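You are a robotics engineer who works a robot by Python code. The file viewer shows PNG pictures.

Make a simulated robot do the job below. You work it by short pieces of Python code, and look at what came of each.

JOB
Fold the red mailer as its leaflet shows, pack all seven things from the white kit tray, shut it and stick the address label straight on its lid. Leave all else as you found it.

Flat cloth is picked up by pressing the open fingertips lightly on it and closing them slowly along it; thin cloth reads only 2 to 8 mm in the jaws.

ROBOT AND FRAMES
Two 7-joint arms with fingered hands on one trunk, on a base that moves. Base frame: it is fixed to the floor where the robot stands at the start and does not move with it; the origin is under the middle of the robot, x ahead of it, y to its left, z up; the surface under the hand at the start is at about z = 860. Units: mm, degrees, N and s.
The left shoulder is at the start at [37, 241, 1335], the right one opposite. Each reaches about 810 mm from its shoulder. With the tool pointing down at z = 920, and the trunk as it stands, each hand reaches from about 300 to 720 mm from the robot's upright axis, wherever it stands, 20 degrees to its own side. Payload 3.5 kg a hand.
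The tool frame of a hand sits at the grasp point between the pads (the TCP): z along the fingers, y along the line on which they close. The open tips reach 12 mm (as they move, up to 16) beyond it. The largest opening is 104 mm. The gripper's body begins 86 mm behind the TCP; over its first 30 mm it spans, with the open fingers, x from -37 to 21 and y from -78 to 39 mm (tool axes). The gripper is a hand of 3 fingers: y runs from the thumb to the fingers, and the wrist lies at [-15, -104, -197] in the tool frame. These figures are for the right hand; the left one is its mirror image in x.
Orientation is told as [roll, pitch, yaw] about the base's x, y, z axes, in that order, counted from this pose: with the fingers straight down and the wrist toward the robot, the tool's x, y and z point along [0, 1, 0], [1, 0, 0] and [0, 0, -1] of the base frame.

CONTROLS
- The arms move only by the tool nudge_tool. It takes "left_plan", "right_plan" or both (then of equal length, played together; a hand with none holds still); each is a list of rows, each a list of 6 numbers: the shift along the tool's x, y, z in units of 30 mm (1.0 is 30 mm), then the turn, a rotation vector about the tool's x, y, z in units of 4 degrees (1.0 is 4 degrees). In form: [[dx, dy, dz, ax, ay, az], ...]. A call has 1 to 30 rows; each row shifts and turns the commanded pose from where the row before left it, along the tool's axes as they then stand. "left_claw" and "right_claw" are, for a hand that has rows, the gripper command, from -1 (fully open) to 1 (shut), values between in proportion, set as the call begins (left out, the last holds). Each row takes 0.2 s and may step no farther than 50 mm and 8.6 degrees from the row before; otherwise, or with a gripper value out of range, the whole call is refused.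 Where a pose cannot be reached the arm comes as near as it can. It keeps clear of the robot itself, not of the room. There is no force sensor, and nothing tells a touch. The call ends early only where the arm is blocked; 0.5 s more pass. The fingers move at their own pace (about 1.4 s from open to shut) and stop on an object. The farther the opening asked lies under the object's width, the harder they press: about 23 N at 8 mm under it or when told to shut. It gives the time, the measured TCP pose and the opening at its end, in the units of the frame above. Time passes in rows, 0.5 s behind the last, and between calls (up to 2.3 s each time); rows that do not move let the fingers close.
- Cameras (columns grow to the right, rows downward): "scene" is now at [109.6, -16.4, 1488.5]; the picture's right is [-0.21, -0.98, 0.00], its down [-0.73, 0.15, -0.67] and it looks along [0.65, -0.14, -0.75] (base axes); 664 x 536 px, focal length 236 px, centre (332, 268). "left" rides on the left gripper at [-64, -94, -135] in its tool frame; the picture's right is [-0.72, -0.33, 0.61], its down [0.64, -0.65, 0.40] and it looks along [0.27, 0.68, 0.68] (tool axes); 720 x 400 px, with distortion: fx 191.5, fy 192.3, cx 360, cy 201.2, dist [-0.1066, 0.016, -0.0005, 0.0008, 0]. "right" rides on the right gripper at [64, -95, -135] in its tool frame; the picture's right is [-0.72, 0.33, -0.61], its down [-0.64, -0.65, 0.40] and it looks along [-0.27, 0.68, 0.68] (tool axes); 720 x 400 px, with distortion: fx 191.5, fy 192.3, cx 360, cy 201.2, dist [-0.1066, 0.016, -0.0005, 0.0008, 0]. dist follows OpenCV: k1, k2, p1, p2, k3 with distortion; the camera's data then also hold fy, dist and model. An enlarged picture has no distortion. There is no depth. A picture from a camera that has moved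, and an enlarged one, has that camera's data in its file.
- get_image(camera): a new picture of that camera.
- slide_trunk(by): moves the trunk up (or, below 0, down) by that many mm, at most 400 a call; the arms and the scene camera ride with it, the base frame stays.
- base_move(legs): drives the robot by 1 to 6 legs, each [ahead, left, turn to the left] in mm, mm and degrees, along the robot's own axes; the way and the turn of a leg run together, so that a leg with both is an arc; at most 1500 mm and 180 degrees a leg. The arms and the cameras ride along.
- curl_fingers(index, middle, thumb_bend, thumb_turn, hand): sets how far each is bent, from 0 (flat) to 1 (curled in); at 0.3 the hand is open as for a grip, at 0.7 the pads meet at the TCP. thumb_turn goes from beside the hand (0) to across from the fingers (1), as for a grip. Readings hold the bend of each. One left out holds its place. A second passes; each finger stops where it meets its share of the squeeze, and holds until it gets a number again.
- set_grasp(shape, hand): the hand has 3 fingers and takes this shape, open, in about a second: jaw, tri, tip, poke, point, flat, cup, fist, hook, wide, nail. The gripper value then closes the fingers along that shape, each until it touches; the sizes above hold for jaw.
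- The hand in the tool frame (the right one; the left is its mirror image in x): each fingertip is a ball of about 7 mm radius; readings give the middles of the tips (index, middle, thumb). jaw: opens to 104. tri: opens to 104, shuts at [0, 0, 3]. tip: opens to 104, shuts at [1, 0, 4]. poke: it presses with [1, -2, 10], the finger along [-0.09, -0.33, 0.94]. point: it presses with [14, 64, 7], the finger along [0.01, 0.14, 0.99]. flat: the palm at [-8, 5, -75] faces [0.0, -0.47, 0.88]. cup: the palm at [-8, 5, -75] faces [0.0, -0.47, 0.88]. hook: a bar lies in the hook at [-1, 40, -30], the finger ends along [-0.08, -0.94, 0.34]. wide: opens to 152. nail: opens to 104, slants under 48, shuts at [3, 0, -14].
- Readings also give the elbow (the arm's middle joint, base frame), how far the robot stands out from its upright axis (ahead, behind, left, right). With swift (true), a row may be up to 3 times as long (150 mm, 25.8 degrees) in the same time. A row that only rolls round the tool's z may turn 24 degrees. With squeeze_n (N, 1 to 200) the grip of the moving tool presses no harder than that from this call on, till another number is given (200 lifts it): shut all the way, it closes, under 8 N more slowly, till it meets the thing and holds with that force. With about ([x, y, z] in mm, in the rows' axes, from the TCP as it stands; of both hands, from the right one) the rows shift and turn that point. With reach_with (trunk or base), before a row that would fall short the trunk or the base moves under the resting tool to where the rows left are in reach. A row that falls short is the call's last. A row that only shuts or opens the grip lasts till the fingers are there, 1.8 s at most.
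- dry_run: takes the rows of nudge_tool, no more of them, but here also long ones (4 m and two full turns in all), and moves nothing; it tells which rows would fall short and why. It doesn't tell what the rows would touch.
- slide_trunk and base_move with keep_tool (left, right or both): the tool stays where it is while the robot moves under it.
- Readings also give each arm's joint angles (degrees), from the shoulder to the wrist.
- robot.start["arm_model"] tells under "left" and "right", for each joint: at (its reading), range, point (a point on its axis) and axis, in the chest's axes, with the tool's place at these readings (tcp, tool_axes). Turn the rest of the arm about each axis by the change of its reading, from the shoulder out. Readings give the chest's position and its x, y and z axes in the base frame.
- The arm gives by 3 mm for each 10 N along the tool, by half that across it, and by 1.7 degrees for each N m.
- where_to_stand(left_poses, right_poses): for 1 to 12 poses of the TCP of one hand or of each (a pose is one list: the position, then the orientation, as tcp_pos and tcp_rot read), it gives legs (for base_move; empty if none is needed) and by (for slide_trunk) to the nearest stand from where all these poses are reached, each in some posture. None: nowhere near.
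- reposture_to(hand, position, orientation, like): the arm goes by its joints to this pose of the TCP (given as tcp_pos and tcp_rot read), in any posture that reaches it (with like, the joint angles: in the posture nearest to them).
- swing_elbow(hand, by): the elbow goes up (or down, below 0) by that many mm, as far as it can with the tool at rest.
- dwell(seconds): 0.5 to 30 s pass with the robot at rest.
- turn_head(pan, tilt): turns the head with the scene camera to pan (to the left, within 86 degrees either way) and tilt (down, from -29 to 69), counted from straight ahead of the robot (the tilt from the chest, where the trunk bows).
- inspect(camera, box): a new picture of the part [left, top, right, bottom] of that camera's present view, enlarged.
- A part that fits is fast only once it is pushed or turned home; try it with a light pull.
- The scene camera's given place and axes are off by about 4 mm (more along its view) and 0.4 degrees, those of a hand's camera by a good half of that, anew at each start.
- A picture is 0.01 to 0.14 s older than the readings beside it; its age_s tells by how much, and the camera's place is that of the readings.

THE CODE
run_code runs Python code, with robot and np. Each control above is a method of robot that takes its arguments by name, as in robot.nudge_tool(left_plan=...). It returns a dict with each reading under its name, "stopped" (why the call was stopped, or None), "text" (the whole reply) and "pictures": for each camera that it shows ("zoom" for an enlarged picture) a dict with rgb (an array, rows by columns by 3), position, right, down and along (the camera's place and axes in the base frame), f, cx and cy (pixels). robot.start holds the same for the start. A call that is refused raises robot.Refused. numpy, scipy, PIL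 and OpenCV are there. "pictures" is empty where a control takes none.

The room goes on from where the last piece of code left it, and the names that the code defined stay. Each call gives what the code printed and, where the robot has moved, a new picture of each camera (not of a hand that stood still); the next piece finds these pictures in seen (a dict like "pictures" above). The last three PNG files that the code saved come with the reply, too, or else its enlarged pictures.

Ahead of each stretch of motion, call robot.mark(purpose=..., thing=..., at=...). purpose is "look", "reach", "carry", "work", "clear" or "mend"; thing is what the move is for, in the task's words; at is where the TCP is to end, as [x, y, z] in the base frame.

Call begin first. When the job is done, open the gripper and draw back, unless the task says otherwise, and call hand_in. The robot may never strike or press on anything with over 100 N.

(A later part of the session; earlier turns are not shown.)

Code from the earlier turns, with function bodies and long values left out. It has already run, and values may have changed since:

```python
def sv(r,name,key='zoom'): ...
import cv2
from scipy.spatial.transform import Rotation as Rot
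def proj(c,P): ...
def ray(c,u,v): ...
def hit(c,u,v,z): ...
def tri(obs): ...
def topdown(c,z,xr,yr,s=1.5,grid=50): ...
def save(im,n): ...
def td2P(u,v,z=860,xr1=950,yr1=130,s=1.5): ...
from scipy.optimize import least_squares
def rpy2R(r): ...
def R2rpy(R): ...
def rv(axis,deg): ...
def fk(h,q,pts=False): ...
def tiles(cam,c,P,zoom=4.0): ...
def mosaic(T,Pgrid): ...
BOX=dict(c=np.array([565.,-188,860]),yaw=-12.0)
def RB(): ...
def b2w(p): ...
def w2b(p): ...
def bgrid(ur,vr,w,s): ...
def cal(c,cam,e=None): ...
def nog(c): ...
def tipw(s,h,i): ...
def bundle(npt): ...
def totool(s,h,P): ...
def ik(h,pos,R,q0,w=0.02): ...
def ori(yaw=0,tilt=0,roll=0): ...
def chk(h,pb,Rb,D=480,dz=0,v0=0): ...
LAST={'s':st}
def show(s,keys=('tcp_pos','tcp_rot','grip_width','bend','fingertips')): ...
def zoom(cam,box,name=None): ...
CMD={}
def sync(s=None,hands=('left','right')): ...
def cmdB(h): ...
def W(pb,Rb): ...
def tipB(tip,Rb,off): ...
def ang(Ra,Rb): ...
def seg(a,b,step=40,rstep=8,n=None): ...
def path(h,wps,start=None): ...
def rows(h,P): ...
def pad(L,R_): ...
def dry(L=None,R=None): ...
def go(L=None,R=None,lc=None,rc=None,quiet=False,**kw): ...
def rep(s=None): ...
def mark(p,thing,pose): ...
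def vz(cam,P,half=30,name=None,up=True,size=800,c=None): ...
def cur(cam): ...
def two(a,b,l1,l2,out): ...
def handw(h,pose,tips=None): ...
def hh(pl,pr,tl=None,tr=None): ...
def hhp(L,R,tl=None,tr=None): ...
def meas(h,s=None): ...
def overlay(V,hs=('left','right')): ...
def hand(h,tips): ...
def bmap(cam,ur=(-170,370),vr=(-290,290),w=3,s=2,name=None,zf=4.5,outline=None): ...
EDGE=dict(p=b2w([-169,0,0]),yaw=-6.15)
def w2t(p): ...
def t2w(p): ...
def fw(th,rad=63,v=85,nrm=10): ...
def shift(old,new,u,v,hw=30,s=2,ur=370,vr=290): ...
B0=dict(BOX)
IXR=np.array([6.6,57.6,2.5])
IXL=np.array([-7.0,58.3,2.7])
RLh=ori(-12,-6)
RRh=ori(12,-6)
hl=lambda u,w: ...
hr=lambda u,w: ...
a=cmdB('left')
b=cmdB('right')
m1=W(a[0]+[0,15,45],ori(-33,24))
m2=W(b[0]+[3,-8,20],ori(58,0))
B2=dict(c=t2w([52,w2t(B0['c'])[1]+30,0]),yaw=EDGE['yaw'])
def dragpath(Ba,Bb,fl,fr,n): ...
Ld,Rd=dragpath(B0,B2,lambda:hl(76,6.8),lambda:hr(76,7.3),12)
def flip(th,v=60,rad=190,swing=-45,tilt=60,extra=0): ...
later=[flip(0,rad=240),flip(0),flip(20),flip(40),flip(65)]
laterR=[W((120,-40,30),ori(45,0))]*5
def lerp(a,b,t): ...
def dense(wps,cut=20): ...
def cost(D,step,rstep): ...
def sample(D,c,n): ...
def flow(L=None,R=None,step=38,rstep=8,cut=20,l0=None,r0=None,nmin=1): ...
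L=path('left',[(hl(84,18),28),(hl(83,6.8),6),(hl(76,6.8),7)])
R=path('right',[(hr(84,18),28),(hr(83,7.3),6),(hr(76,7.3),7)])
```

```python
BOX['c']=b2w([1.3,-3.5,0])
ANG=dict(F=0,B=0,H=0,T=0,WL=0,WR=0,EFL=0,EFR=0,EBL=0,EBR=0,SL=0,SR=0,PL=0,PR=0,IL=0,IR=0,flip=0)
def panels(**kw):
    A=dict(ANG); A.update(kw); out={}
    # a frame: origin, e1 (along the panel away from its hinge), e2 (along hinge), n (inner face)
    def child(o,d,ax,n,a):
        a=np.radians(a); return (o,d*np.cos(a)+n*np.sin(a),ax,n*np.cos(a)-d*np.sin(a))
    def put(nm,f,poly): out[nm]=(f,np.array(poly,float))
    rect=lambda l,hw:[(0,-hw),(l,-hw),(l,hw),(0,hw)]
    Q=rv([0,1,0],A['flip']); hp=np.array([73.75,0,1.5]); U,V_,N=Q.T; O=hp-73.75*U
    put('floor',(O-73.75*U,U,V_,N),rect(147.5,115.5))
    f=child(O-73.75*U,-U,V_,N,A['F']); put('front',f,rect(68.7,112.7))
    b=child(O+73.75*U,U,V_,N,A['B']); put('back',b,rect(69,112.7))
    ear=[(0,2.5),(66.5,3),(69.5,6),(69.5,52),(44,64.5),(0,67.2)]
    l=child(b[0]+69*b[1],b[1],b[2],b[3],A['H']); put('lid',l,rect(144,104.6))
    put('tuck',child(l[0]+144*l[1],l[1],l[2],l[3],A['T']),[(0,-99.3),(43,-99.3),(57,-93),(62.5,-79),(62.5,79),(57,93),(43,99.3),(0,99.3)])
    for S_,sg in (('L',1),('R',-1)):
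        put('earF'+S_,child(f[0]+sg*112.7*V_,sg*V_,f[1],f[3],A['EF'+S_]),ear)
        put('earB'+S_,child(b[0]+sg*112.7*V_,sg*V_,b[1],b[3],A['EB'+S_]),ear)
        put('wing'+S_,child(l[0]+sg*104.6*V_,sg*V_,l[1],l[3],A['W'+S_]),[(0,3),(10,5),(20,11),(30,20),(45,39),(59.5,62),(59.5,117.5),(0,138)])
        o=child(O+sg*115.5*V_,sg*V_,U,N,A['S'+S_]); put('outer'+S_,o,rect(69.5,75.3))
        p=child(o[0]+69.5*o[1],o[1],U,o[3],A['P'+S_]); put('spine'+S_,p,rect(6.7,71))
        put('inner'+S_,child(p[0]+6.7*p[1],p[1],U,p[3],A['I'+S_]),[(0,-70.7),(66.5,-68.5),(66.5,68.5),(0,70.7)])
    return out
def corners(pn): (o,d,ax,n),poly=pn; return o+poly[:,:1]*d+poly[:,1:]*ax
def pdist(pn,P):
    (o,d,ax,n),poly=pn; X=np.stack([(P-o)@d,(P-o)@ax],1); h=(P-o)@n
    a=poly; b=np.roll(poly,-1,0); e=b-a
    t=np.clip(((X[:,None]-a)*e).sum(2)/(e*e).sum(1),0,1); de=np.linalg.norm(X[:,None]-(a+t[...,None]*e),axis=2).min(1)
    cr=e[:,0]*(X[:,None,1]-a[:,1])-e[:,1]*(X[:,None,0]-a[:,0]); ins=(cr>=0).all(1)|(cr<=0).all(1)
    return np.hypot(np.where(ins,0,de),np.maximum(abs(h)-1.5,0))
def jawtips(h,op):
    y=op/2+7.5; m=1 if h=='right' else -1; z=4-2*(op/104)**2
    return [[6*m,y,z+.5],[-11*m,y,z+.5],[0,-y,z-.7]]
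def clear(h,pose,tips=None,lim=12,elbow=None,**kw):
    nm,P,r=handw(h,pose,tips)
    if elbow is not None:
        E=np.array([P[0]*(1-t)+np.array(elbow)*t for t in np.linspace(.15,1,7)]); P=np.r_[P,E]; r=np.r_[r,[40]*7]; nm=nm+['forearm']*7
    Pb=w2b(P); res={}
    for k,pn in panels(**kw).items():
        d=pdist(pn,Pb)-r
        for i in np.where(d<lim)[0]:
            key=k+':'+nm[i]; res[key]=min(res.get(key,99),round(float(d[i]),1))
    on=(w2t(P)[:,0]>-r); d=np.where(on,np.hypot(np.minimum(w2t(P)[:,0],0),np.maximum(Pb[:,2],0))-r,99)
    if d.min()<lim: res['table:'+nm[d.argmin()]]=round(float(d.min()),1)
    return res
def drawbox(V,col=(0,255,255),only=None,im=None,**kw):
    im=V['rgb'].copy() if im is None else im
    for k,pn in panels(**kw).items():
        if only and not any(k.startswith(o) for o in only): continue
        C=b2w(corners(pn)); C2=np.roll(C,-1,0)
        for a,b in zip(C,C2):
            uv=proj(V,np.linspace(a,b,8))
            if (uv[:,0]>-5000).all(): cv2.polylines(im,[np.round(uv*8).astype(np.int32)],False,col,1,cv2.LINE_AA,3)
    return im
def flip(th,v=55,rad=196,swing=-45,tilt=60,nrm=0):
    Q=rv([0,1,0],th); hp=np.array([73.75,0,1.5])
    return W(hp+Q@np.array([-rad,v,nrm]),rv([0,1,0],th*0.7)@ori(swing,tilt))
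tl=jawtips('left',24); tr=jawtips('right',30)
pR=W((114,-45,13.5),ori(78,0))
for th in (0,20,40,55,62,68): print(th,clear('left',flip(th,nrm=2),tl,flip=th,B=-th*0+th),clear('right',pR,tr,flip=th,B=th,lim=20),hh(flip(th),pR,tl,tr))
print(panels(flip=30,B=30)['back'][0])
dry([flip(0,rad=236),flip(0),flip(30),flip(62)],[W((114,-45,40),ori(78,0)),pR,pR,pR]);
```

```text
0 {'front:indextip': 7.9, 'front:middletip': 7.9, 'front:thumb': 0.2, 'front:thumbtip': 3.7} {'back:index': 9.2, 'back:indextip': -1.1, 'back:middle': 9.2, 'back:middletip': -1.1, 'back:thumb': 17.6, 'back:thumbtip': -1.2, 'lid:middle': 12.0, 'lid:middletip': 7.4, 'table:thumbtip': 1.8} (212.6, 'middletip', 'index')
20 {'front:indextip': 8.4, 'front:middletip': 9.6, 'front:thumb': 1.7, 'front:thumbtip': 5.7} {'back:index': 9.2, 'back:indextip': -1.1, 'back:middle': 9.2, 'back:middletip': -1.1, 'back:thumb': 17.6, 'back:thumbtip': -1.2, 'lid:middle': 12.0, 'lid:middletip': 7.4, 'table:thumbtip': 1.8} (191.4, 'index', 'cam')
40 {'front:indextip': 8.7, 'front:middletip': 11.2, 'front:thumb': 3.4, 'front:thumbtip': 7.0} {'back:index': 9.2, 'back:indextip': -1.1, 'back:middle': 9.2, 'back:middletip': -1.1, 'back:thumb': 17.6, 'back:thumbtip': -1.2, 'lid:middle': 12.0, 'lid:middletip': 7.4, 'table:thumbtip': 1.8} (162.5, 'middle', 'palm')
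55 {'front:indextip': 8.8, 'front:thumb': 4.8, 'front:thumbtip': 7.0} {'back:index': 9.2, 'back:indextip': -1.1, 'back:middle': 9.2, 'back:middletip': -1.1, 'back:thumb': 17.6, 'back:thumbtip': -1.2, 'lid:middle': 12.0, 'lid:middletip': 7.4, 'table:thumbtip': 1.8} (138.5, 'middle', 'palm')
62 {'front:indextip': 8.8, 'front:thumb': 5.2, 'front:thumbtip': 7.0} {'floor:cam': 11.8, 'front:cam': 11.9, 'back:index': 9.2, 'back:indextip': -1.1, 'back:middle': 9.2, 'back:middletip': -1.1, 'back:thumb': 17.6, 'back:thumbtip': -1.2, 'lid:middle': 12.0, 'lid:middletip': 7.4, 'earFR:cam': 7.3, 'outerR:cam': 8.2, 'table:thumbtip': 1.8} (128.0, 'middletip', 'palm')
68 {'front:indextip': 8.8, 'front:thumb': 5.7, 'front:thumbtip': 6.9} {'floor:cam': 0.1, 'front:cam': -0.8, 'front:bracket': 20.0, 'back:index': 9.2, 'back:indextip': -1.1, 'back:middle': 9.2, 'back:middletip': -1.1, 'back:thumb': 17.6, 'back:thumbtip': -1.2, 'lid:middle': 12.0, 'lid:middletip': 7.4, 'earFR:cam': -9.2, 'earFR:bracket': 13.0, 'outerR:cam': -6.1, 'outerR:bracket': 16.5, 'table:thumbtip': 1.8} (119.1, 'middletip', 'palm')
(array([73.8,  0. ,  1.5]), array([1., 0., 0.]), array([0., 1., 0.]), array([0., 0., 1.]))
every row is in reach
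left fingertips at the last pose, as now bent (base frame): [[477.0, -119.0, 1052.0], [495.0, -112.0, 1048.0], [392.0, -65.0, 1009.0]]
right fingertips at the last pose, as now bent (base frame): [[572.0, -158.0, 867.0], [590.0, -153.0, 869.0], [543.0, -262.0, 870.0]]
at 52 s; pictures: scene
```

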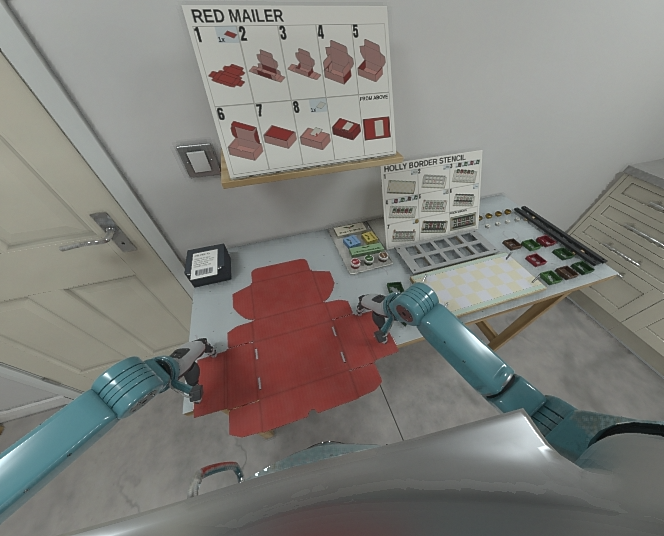

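```python
Rh=ori(78,0,9); pR=W((108,-45,13.0),Rh)
a=cmdB('left'); b=cmdB('right')
L,R=flow([W(a[0]+[-5,0,30],a[1]),W((-110,135,50),ori(-38,42)),flip(0,rad=240,v=75,nrm=14)],[W(b[0]+[5,5,32],b[1]),W((108,-45,40),Rh)],cut=25)
L2,R2=flow([flip(0,rad=236,v=70,nrm=2),flip(0,rad=197,nrm=2)],[pR],l0=L[-1],r0=R[-1],step=11,cut=5)
print(len(L),len(L2),[clear('left',p,tl,lim=4) for p in (L+L2)[1:]])
t=dry(L+L2,R+R2)
if 'every row is in reach' in t:
    mark('reach','red mailer back wall',L2[-1])
    s=go(L+L2,R+R2,lc=1-2*24/104,rc=1-2*30/104)
    V=vz('left',s['left_tcp_pos'],50,'a.png'); V=vz('scene',b2w([40,0,40]),330,size=1000); save(drawbox(V),'b.png')
    print(w2b(s['right_elbow']),[clear('right',meas('right'),elbow=s['right_elbow'],flip=th,B=th,lim=15) for th in (60,68)])
```

```text
10 5 [{}, {}, {}, {}, {}, {}, {}, {'front:thumbtip': 3.4}, {}, {}, {}, {}, {}, {'front:thumb': 0.9, 'front:thumbtip': 3.7}]
every row is in reach
left fingertips at the last pose, as now bent (base frame): [[350.0, -106.0, 904.0], [366.0, -98.0, 912.0], [319.0, -57.0, 810.0]]
right fingertips at the last pose, as now bent (base frame): [[565.0, -157.0, 867.0], [583.0, -152.0, 866.0], [537.0, -261.0, 870.0]]
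t 57.8 stopped None
L B [-123.6   55.1    3.9] rpy [  0.3 -60.2 -45.4] err [-0.3  0.1  0.4] [-0.  -0.2 -0.1] w 23.8 jaw [0.61, 0.61, 0.61, 1.0] q [-31   9 -18  85 -27  50  18]
   tips [[-5.7, 19.4, 3.8], [11.3, 19.0, 4.0], [-0.4, -20.0, 2.8]] B [[-118.5, 41.9, 18.8], [-106.5, 53.9, 18.4], [-129.1, 60.2, -14.8]]
R B [108.6 -45.2  14.7] rpy [ 8.8 -0.4 78. ] err [ 0.6 -0.2  1.7] [ 0.3 -0.3 -0.1] w 28.6 jaw [0.58, 0.61, 0.59, 1.0] q [ 46   3 -39  46  65 -72 -65]
   tips [[5.7, 22.1, 4.4], [-11.1, 19.8, 2.8], [0.0, -22.6, 3.1]] B [[107.0, -22.2, 11.4], [123.0, -28.0, 10.4], [103.4, -67.2, 11.5]]
[-128.7 -236.2  274. ] [{'back:index': 11.4, 'back:indextip': 1.1, 'back:middle': 8.9, 'back:middletip': 0.1, 'back:thumbtip': -0.1, 'lid:middle': 14.5, 'lid:middletip': 13.4, 'table:thumbtip': 2.9}, {'back:index': 11.4, 'back:indextip': 1.1, 'back:middle': 8.9, 'back:middletip': 0.1, 'back:thumbtip': -0.1, 'lid:middle': 14.5, 'lid:middletip': 13.4, 'earFR:cam': 9.1, 'earFR:forearm': 12.0, 'outerR:cam': 11.3, 'table:thumbtip': 2.9}]
at 58 s; pictures: scene, right, left, a.png, b.png
```

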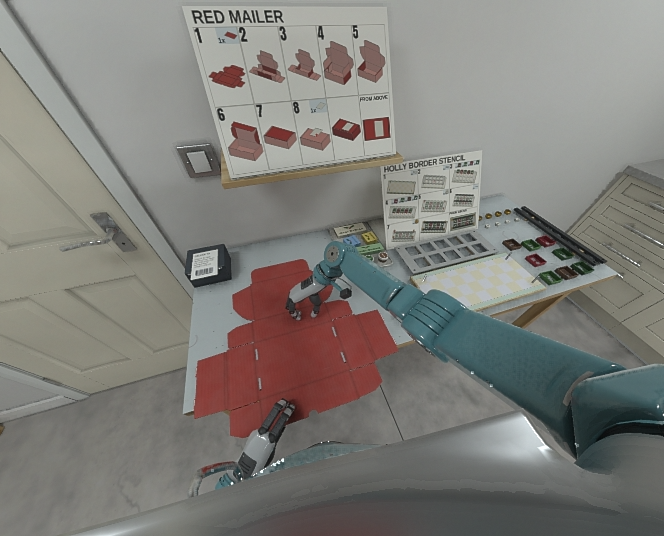

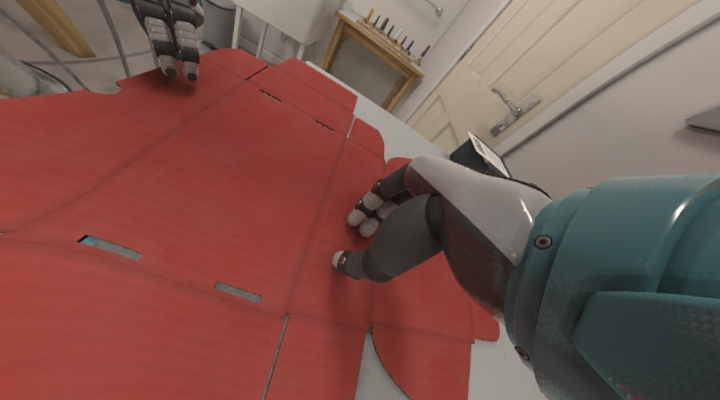

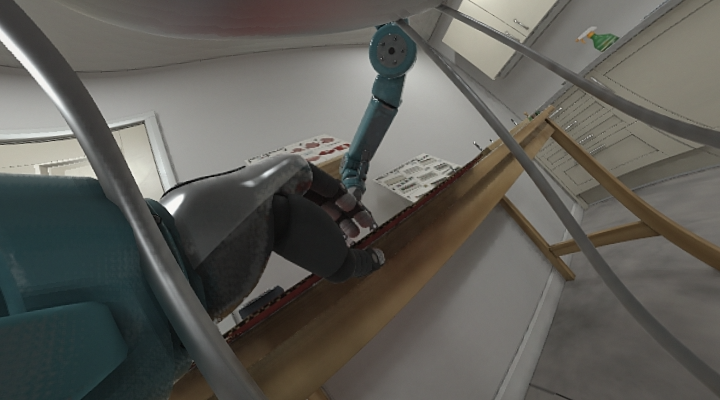

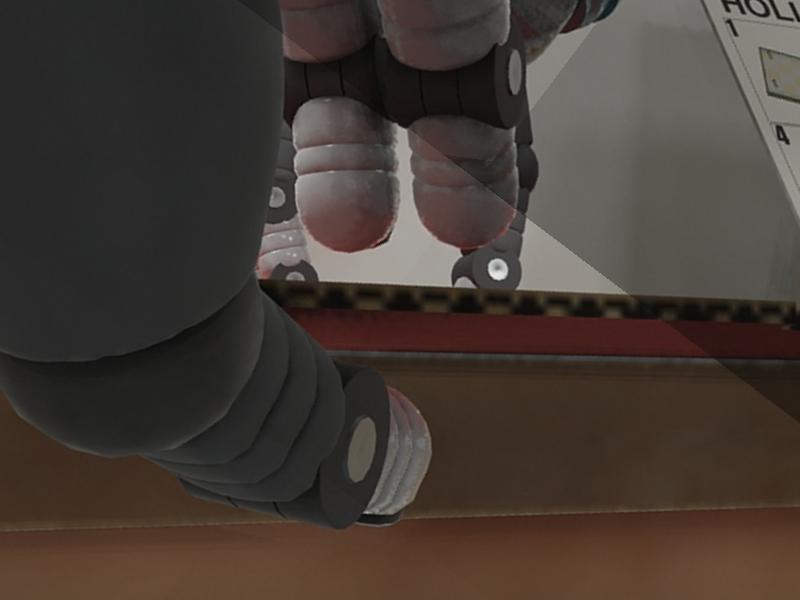

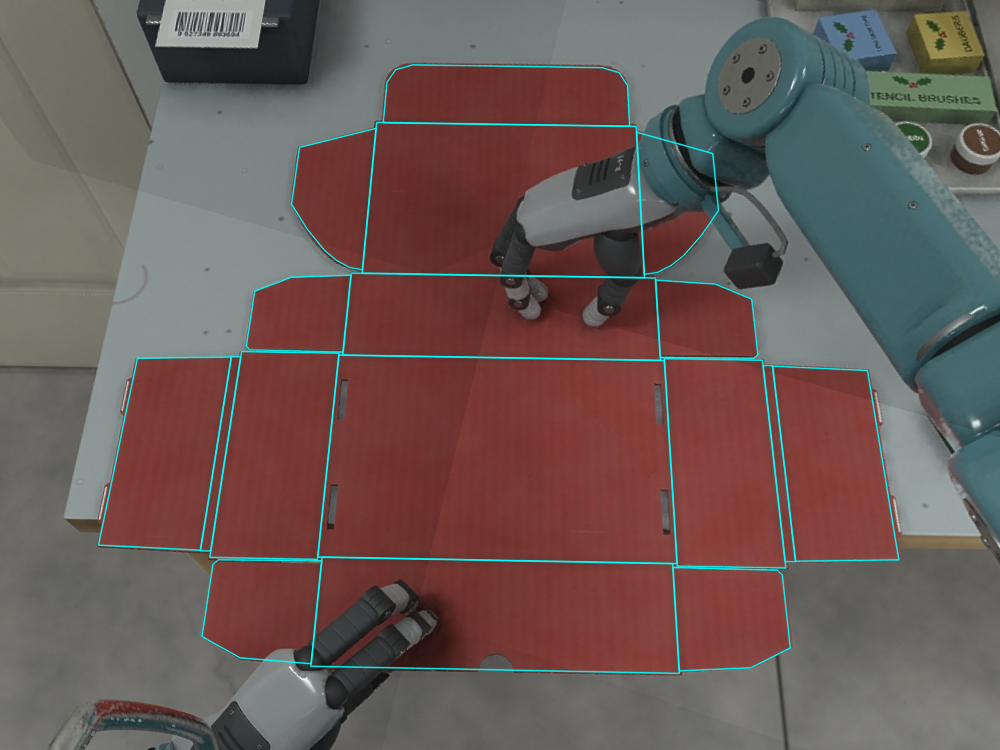

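```python
L=[flip(th,rad=197-2*min(th,20)/20,nrm=2+4*min(th,10)/10) for th in (0,3,7,12,18,25,32,39,46,52,58,63,67)]
R=[W((108,-45,11.5),Rh)]
mark('work','red mailer back wall',L[-1])
s=go(L,R)
V=vz('scene',b2w([40,0,80]),330,size=1000); save(drawbox(V,flip=66,B=66),'b.png'); V2=vz('left',b2w([20,-50,100]),150,'a.png')
```

```text
t 60.8 stopped None
L B [  1.1  56.  183. ] rpy [-33.2 -19.4 -21.9] err [-1.9  1.  -0.3] [0.  0.1 0.1] w 23.0 jaw [0.61, 0.61, 0.61, 1.0] q [ 10  46 -40 134  24 -39  53]
   tips [[-5.7, 19.4, 3.8], [11.3, 19.0, 4.0], [-0.4, -20.0, 2.8]] B [[15.6, 42.8, 189.4], [23.4, 54.8, 180.3], [-16.4, 61.0, 174.4]]
R B [109.4 -45.4  16.8] rpy [ 8.5 -0.6 78.1] err [ 1.4 -0.4  5.3] [ 0.5 -0.6  0. ] w 31.5 jaw [0.58, 0.59, 0.57, 1.0] q [ 46   3 -39  46  65 -71 -65]
   tips [[5.7, 22.1, 4.4], [-10.8, 22.1, 2.3], [-0.6, -23.9, 3.3]] B [[107.9, -22.5, 13.5], [124.1, -25.9, 13.2], [104.6, -68.8, 13.2]]
at 61 s; pictures: scene, left, b.png, a.png
```

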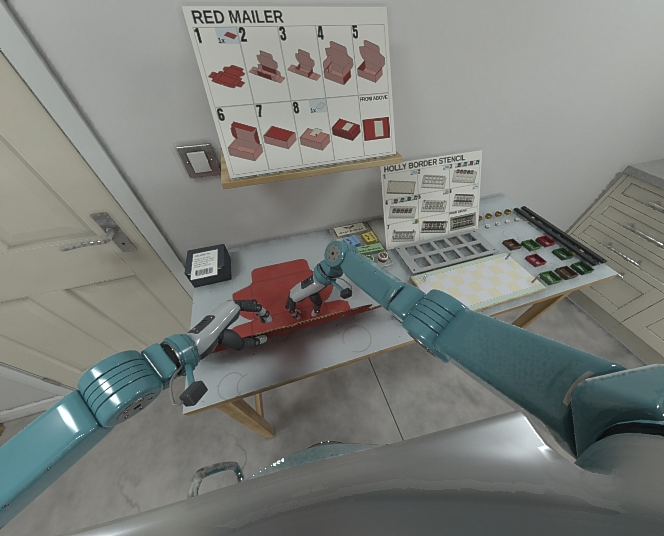

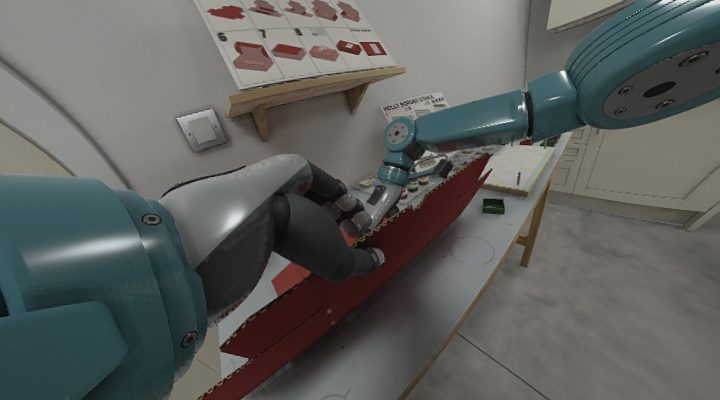

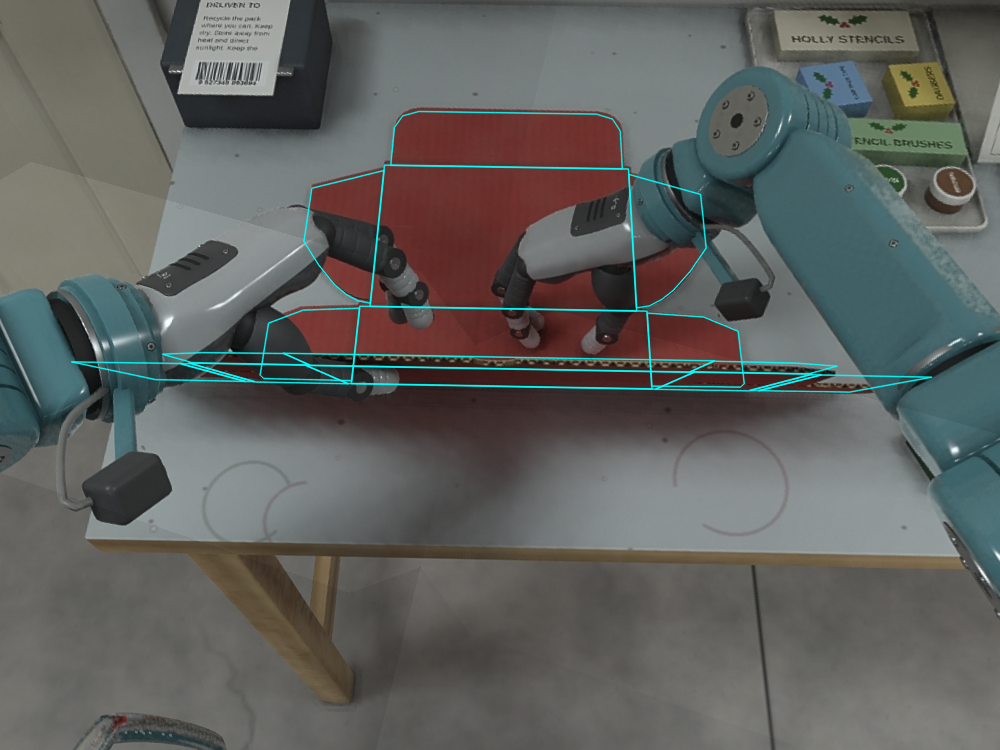

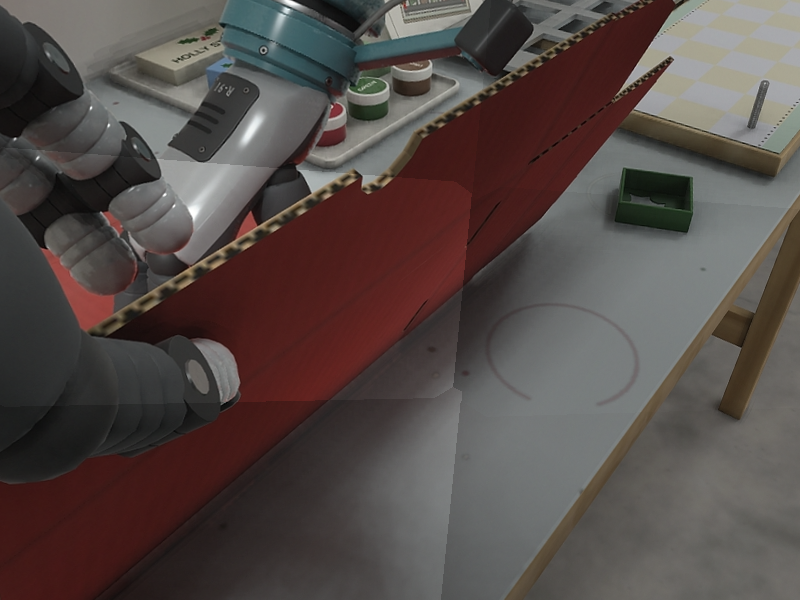

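```python
print(tri([(V,832,370),(V2,678,1)]), w2b(tri([(V,832,370),(V2,678,1)])[0]))
Vs=vz('scene',b2w([30,-190,110]),110,size=900); Vl=vz('left',b2w([30,-170,110]),110,size=900); Vr=vz('right',b2w([60,20,30]),120,size=900)
save(drawbox(Vs,flip=64,B=64),'a.png'); save(drawbox(Vl,flip=64,B=64),'b.png'); save(drawbox(Vr,flip=64,B=64),'c.png')
```

```text
(array([ 420.7, -324.8, 1044. ]), [2.2, 2.2]) [ -12.7 -179.2  184. ]
at 61 s; pictures: a.png, b.png, c.png
```

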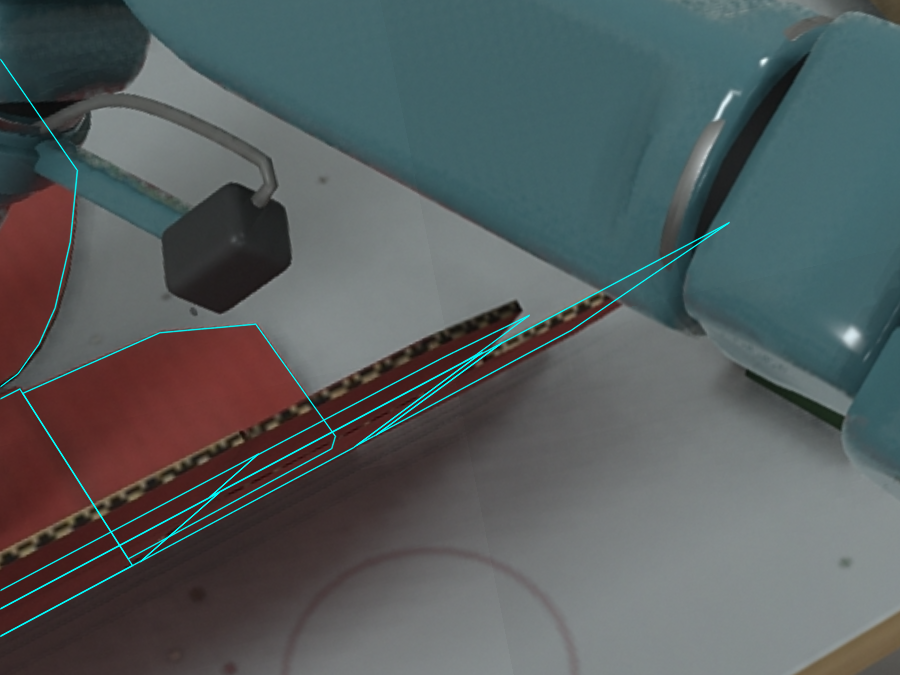

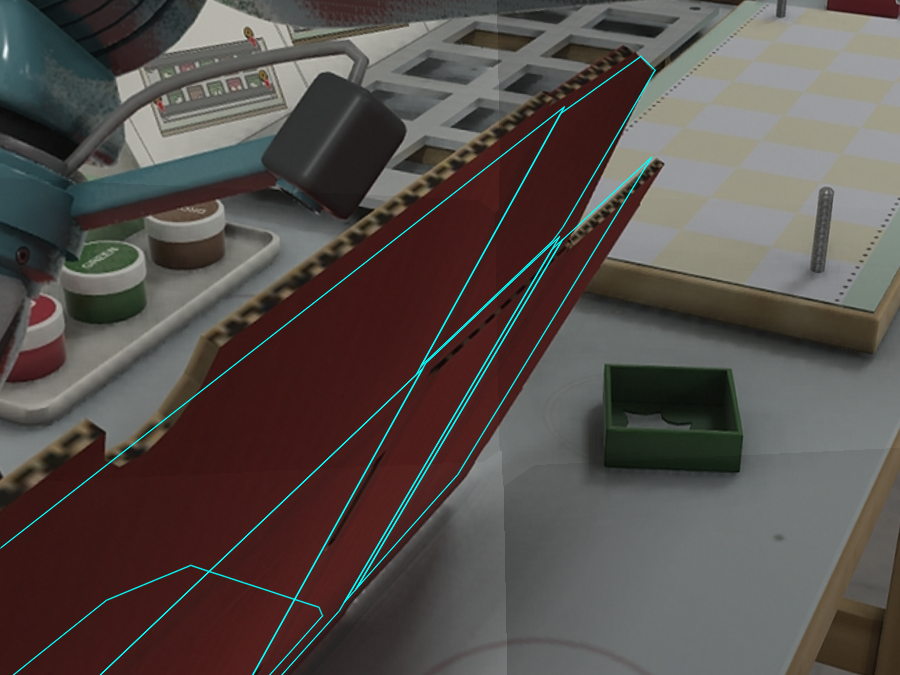

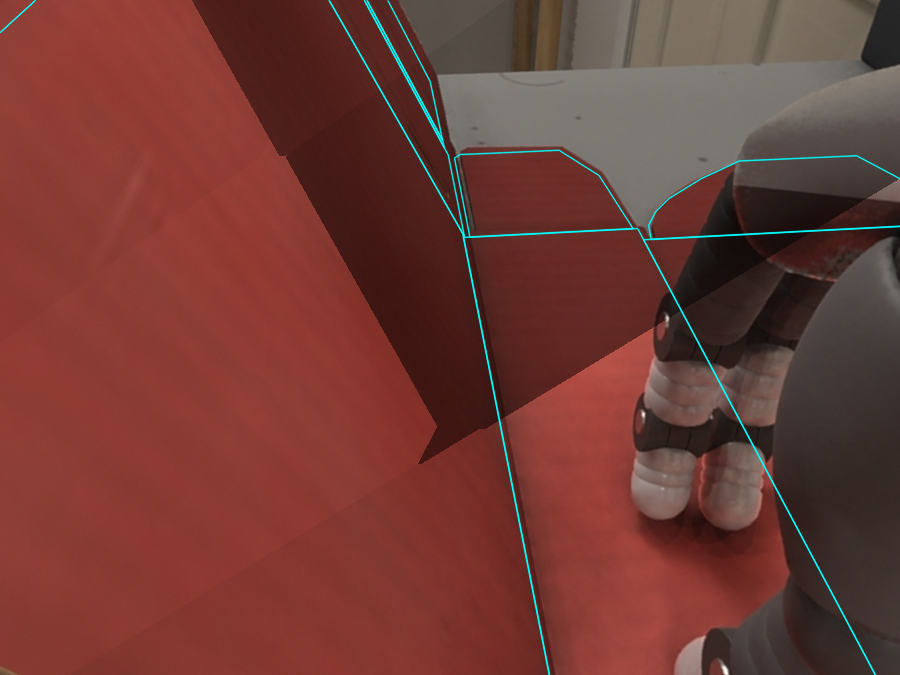

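```python
IXR=np.array([6.6,57.6,2.5])
Rs=ori(0,0,62)
print(Rs)
sb=tipB((195,-215,100),Rs,IXR)
a=cmdB('right')
L1=[flip(th,rad=196,nrm=n_) for th,n_ in ((62,5),(55,3),(48,1))]; R1=[CMD['right']]*3
_,R2=flow(None,[W(a[0]+[0,-8,28],a[1]),W((112,-205,70),ori(60,0,20))],cut=20)
_,R3=flow(None,[sb],r0=R2[-1])
L2=[flip(th,rad=196,nrm=0) for th in np.linspace(48,40,len(R2)+1)[1:]]
L3=[flip(th,rad=196,nrm=0) for th in np.linspace(40,13,max(len(R3)-3,4)+1)[1:]]+[flip(th,rad=196,nrm=n_) for th,n_ in ((8,0),(4,-1),(1,-3))]
L=L1+L2+L3; R=R1+R2+R3; L,R=pad(L,R)
ths=[62,55,48]+list(np.linspace(48,40,len(R2)+1)[1:])+list(np.linspace(40,0,len(L)-3-len(R2)+1)[1:])
for p,th in zip(R,ths): print(round(th),clear('right',p,jawtips('right',70),flip=th,B=max(th,48),lim=15))
t=dry(L,R); print(w2b([538,-512,885]),w2b([445,-482,885]))
```

```text
[[ 0.   1.   0. ]
 [ 0.5  0.   0.9]
 [ 0.9  0.  -0.5]]
62 {'back:index': 12.3, 'back:indextip': -1.4, 'back:middle': 9.6, 'back:middletip': -4.1, 'back:thumbtip': -2.5, 'lid:middle': 12.9, 'lid:middletip': 8.9, 'table:middletip': -1.1}
55 {'back:index': 12.3, 'back:indextip': -1.4, 'back:middle': 9.6, 'back:middletip': -4.1, 'back:thumbtip': -2.5, 'lid:middle': 12.9, 'lid:middletip': 8.9, 'table:middletip': -1.1}
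48 {'back:index': 12.3, 'back:indextip': -1.4, 'back:middle': 9.6, 'back:middletip': -4.1, 'back:thumbtip': -2.5, 'lid:middle': 12.9, 'lid:middletip': 8.9, 'table:middletip': -1.1}
46 {}
45 {}
43 {}
42 {}
40 {}
36 {}
32 {}
28 {}
24 {}
20 {}
16 {}
12 {}
8 {}
4 {}
0 {}
every row is in reach
left fingertips at the last pose, as now bent (base frame): [[341.0, -93.0, 876.0], [354.0, -83.0, 876.0], [332.0, -74.0, 843.0]]
right fingertips at the last pose, as now bent (base frame): [[589.0, -379.0, 958.0], [588.0, -387.0, 943.0], [542.0, -378.0, 952.0]]
[ 123.9 -352.7   25. ] [  28.2 -332.9   25. ]
at 61 s; pictures: scene
```

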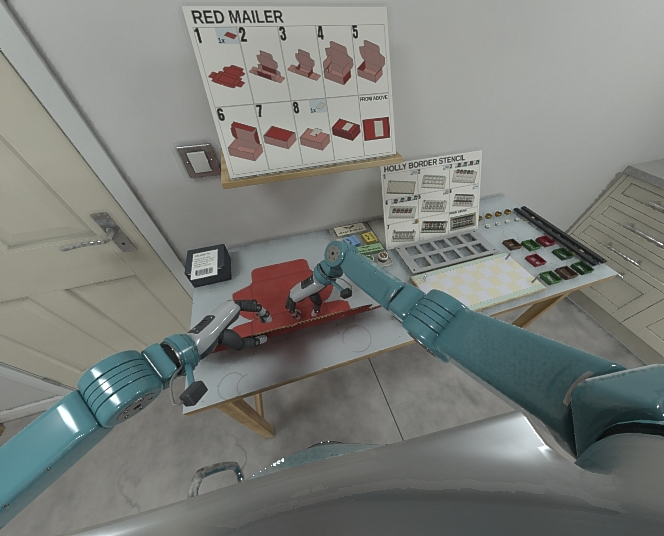

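```python
def flip2(th,nrm=0):
    k=np.clip((48-th)/35,0,1); return flip(th,v=55+15*k,rad=195,swing=-45-10*k,tilt=60-14*k,nrm=nrm)
mark('work','red mailer back wall',flip2(0))
s=go(L1,quiet=True)
Lr=[flip2(th,n_) for th,n_ in zip(ths[3:],[0]*(len(ths)-6)+[0,0,0])]
s=go(Lr,R[3:],rc=-1)
V=vz('scene',b2w([80,0,40]),330,size=1000); save(drawbox(V,B=35),'b.png'); V2=vz('right',b2w([180,-50,80]),170,size=900); save(drawbox(V2,B=35),'a.png')
```

```text
t 67.0 stopped None
L B [-119.6   70.3    0.1] rpy [ -0.1 -46.  -55. ] err [ 1.7  0.3 -1.4] [-0.   0.1 -0. ] w 22.5 jaw [0.61, 0.61, 0.62, 1.0] q [-26  29 -31  99 -21  26  25]
   tips [[-5.7, 19.4, 3.8], [11.3, 19.0, 4.0], [-0.3, -20.2, 3.2]] B [[-115.0, 53.8, 11.4], [-101.1, 63.6, 11.0], [-126.6, 79.7, -16.7]]
R B [ 138.4 -221.6   94.7] rpy [61.9  0.1 -0.1] err [ 1.  -1.3 -0.6] [-0.1  0.1 -0.1] w 97.2 jaw [0.31, 0.3, 0.33, 0.97] q [ 24  20  -2  64  87 -63 -11]
   tips [[6.6, 58.4, 3.6], [-10.9, 59.5, 4.2], [0.6, -59.1, 1.7]] B [[196.8, -215.5, 98.7], [197.8, -223.2, 83.0], [79.3, -219.7, 94.5]]
at 79 s; pictures: scene, right, left, b.png, a.png
```

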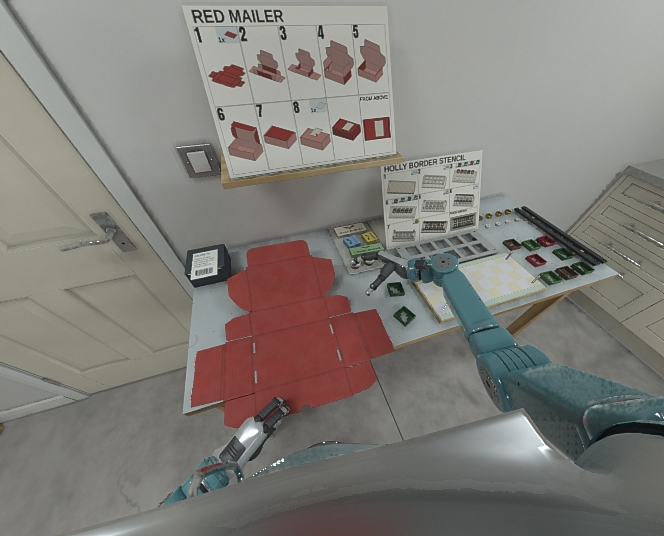

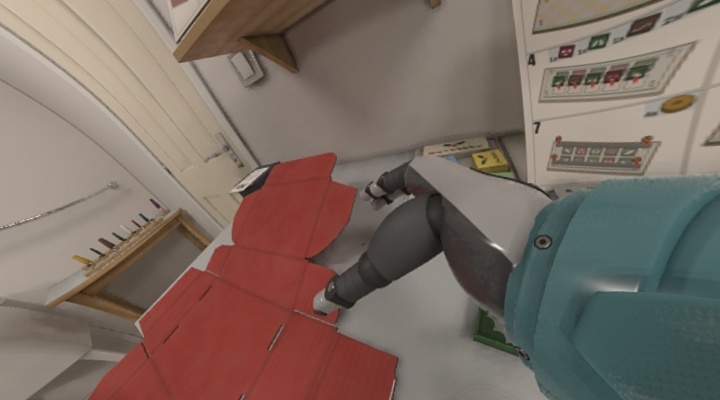

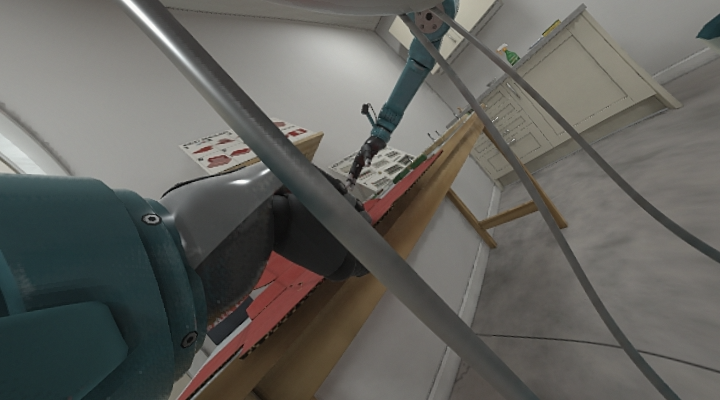

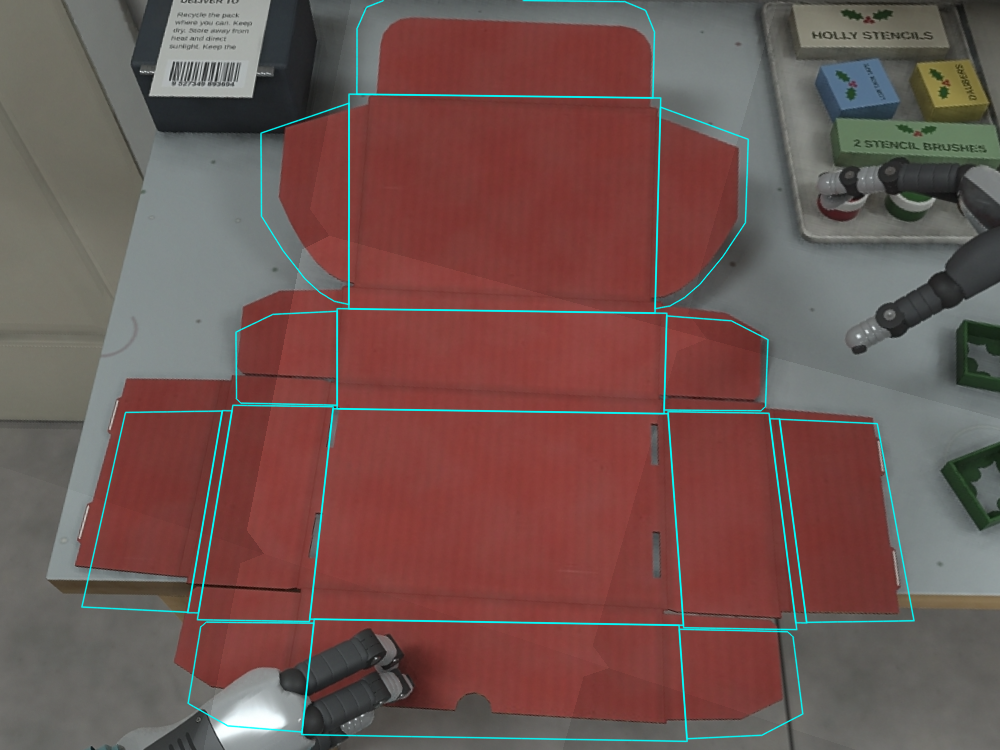

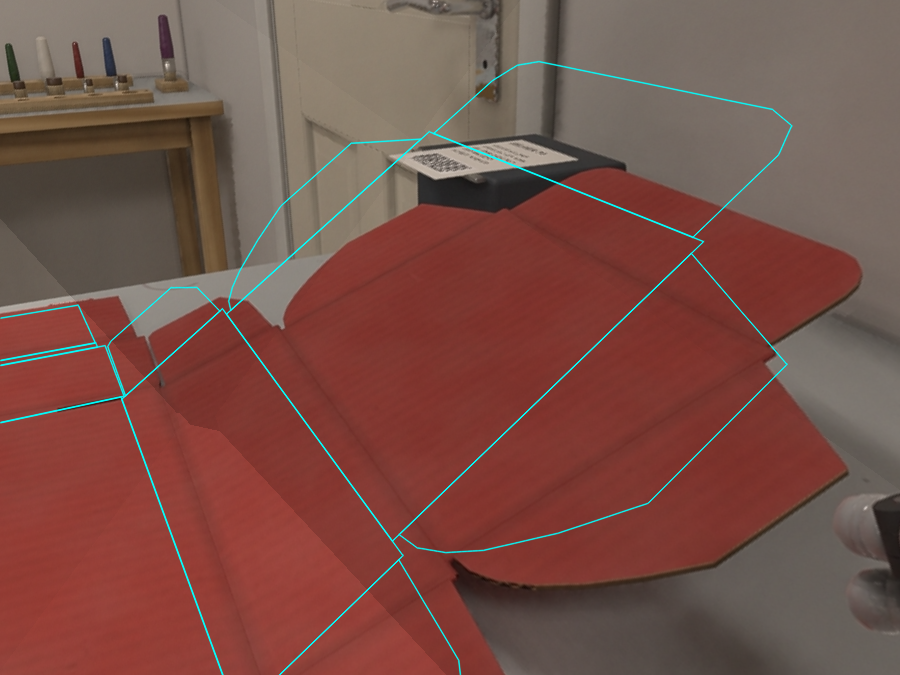

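```python
def fit(obs,keys,pose=True,apply=True,face=0):
    b0=dict(BOX)
    def setp(x):
        kw=dict(zip(keys,x[3:]))
        BOX.update(b0)
        if pose: BOX.update(c=b2w([x[0],x[1],0]),yaw=b0['yaw']+x[2])
        return kw
    def res(x):
        kw=setp(x); Pn=panels(**kw); out=[]
        for V_,nm,st_,uv in obs:
            (o,d,ax,n),_=Pn[nm]; hgt=st_[2] if len(st_)>2 else face
            p=b2w(o+st_[0]*d+st_[1]*ax+hgt*n); oo,dd=ray(V_,*uv); w=p-oo; out+=list(w-dd*(w@dd))
        out+=list(x[:3]*(0.02 if pose else 1))+[0.005*(kw[k]-ANG[k]) for k in keys]
        return np.array(out)
    s_=least_squares(res,np.r_[0,0,0,[ANG[k] for k in keys]],loss='soft_l1',f_scale=1.5); kw=setp(s_.x)
    print('shift',s_.x[:3],{k:round(float(v),1) for k,v in kw.items()},'res',np.linalg.norm(s_.fun[:3*len(obs)].reshape(-1,3),axis=1))
    if apply: ANG.update({k:float(v) for k,v in kw.items()})
    else: BOX.update(b0)
ANG['B']=20
fit([(V,'floor',(113,-109.3),(654,444)),(V,'floor',(34.4,-109.3),(657,554)),(V,'innerL',(66.5,-68.5),(75,566)),(V,'innerL',(66.5,68.5),(126,379)),(V,'innerR',(66.5,-68.5),(898,613)),
     (V,'front',(68.7,-112.7),(667,722)),(V,'wingR',(59.5,117.5),(739,148)),(V2,'wingR',(59.5,117.5),(847,469)),(V2,'wingR',(59.5,62),(714,565)),(V2,'lid',(144,104.6),(503,209)),(V2,'back',(69,112.7),(277,325)),(V2,'back',(69,-112.7),(451,577)),(V2,'wingL',(59.5,117.5),(421,205)),(V,'wingL',(59.5,117.5),(285,128))],['B','H','F'],face=1.5)
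save(drawbox(V),'b.png'); save(drawbox(V2),'a.png'); print(w2t(BOX['c']),BOX['yaw']); rep()
V3=vz('right',b2w([-250,60,-50]),260,'c.png',size=900)
```

```text
shift [14.9  5.8 -2.4] {'B': 19.2, 'H': 1.4, 'F': 0.7} res [0.6 0.2 0.7 1.1 0.5 0.8 1.  0.7 2.7 0.3 0.7 1.  0.7 0.8]
[68.2 15.6  0. ] -8.525900612748012
t 67.0 stopped None
L B [-137.1   58.9    0.1] rpy [ -0.1 -46.  -52.6] err [ 1.6  0.4 -1.4] [-0.   0.1 -0. ] w 22.5 jaw [0.61, 0.61, 0.62, 1.0] q [-26  29 -31  99 -21  26  25]
   tips [[-5.7, 19.4, 3.8], [11.3, 19.0, 4.0], [-0.3, -20.2, 3.2]] B [[-131.8, 42.6, 11.4], [-118.3, 53.0, 11.0], [-144.5, 68.0, -16.7]]
R B [ 132.7 -222.1   94.7] rpy [61.9  0.1  2.2] err [ 1.  -1.3 -0.6] [-0.1  0.1 -0.1] w 97.2 jaw [0.31, 0.3, 0.33, 0.97] q [ 24  20  -2  64  87 -63 -11]
   tips [[6.6, 58.4, 3.6], [-10.9, 59.5, 4.2], [0.6, -59.1, 1.7]] B [[190.9, -213.6, 98.7], [192.2, -221.2, 83.0], [73.6, -222.6, 94.5]]
at 85 s; pictures: b.png, a.png, c.png
```

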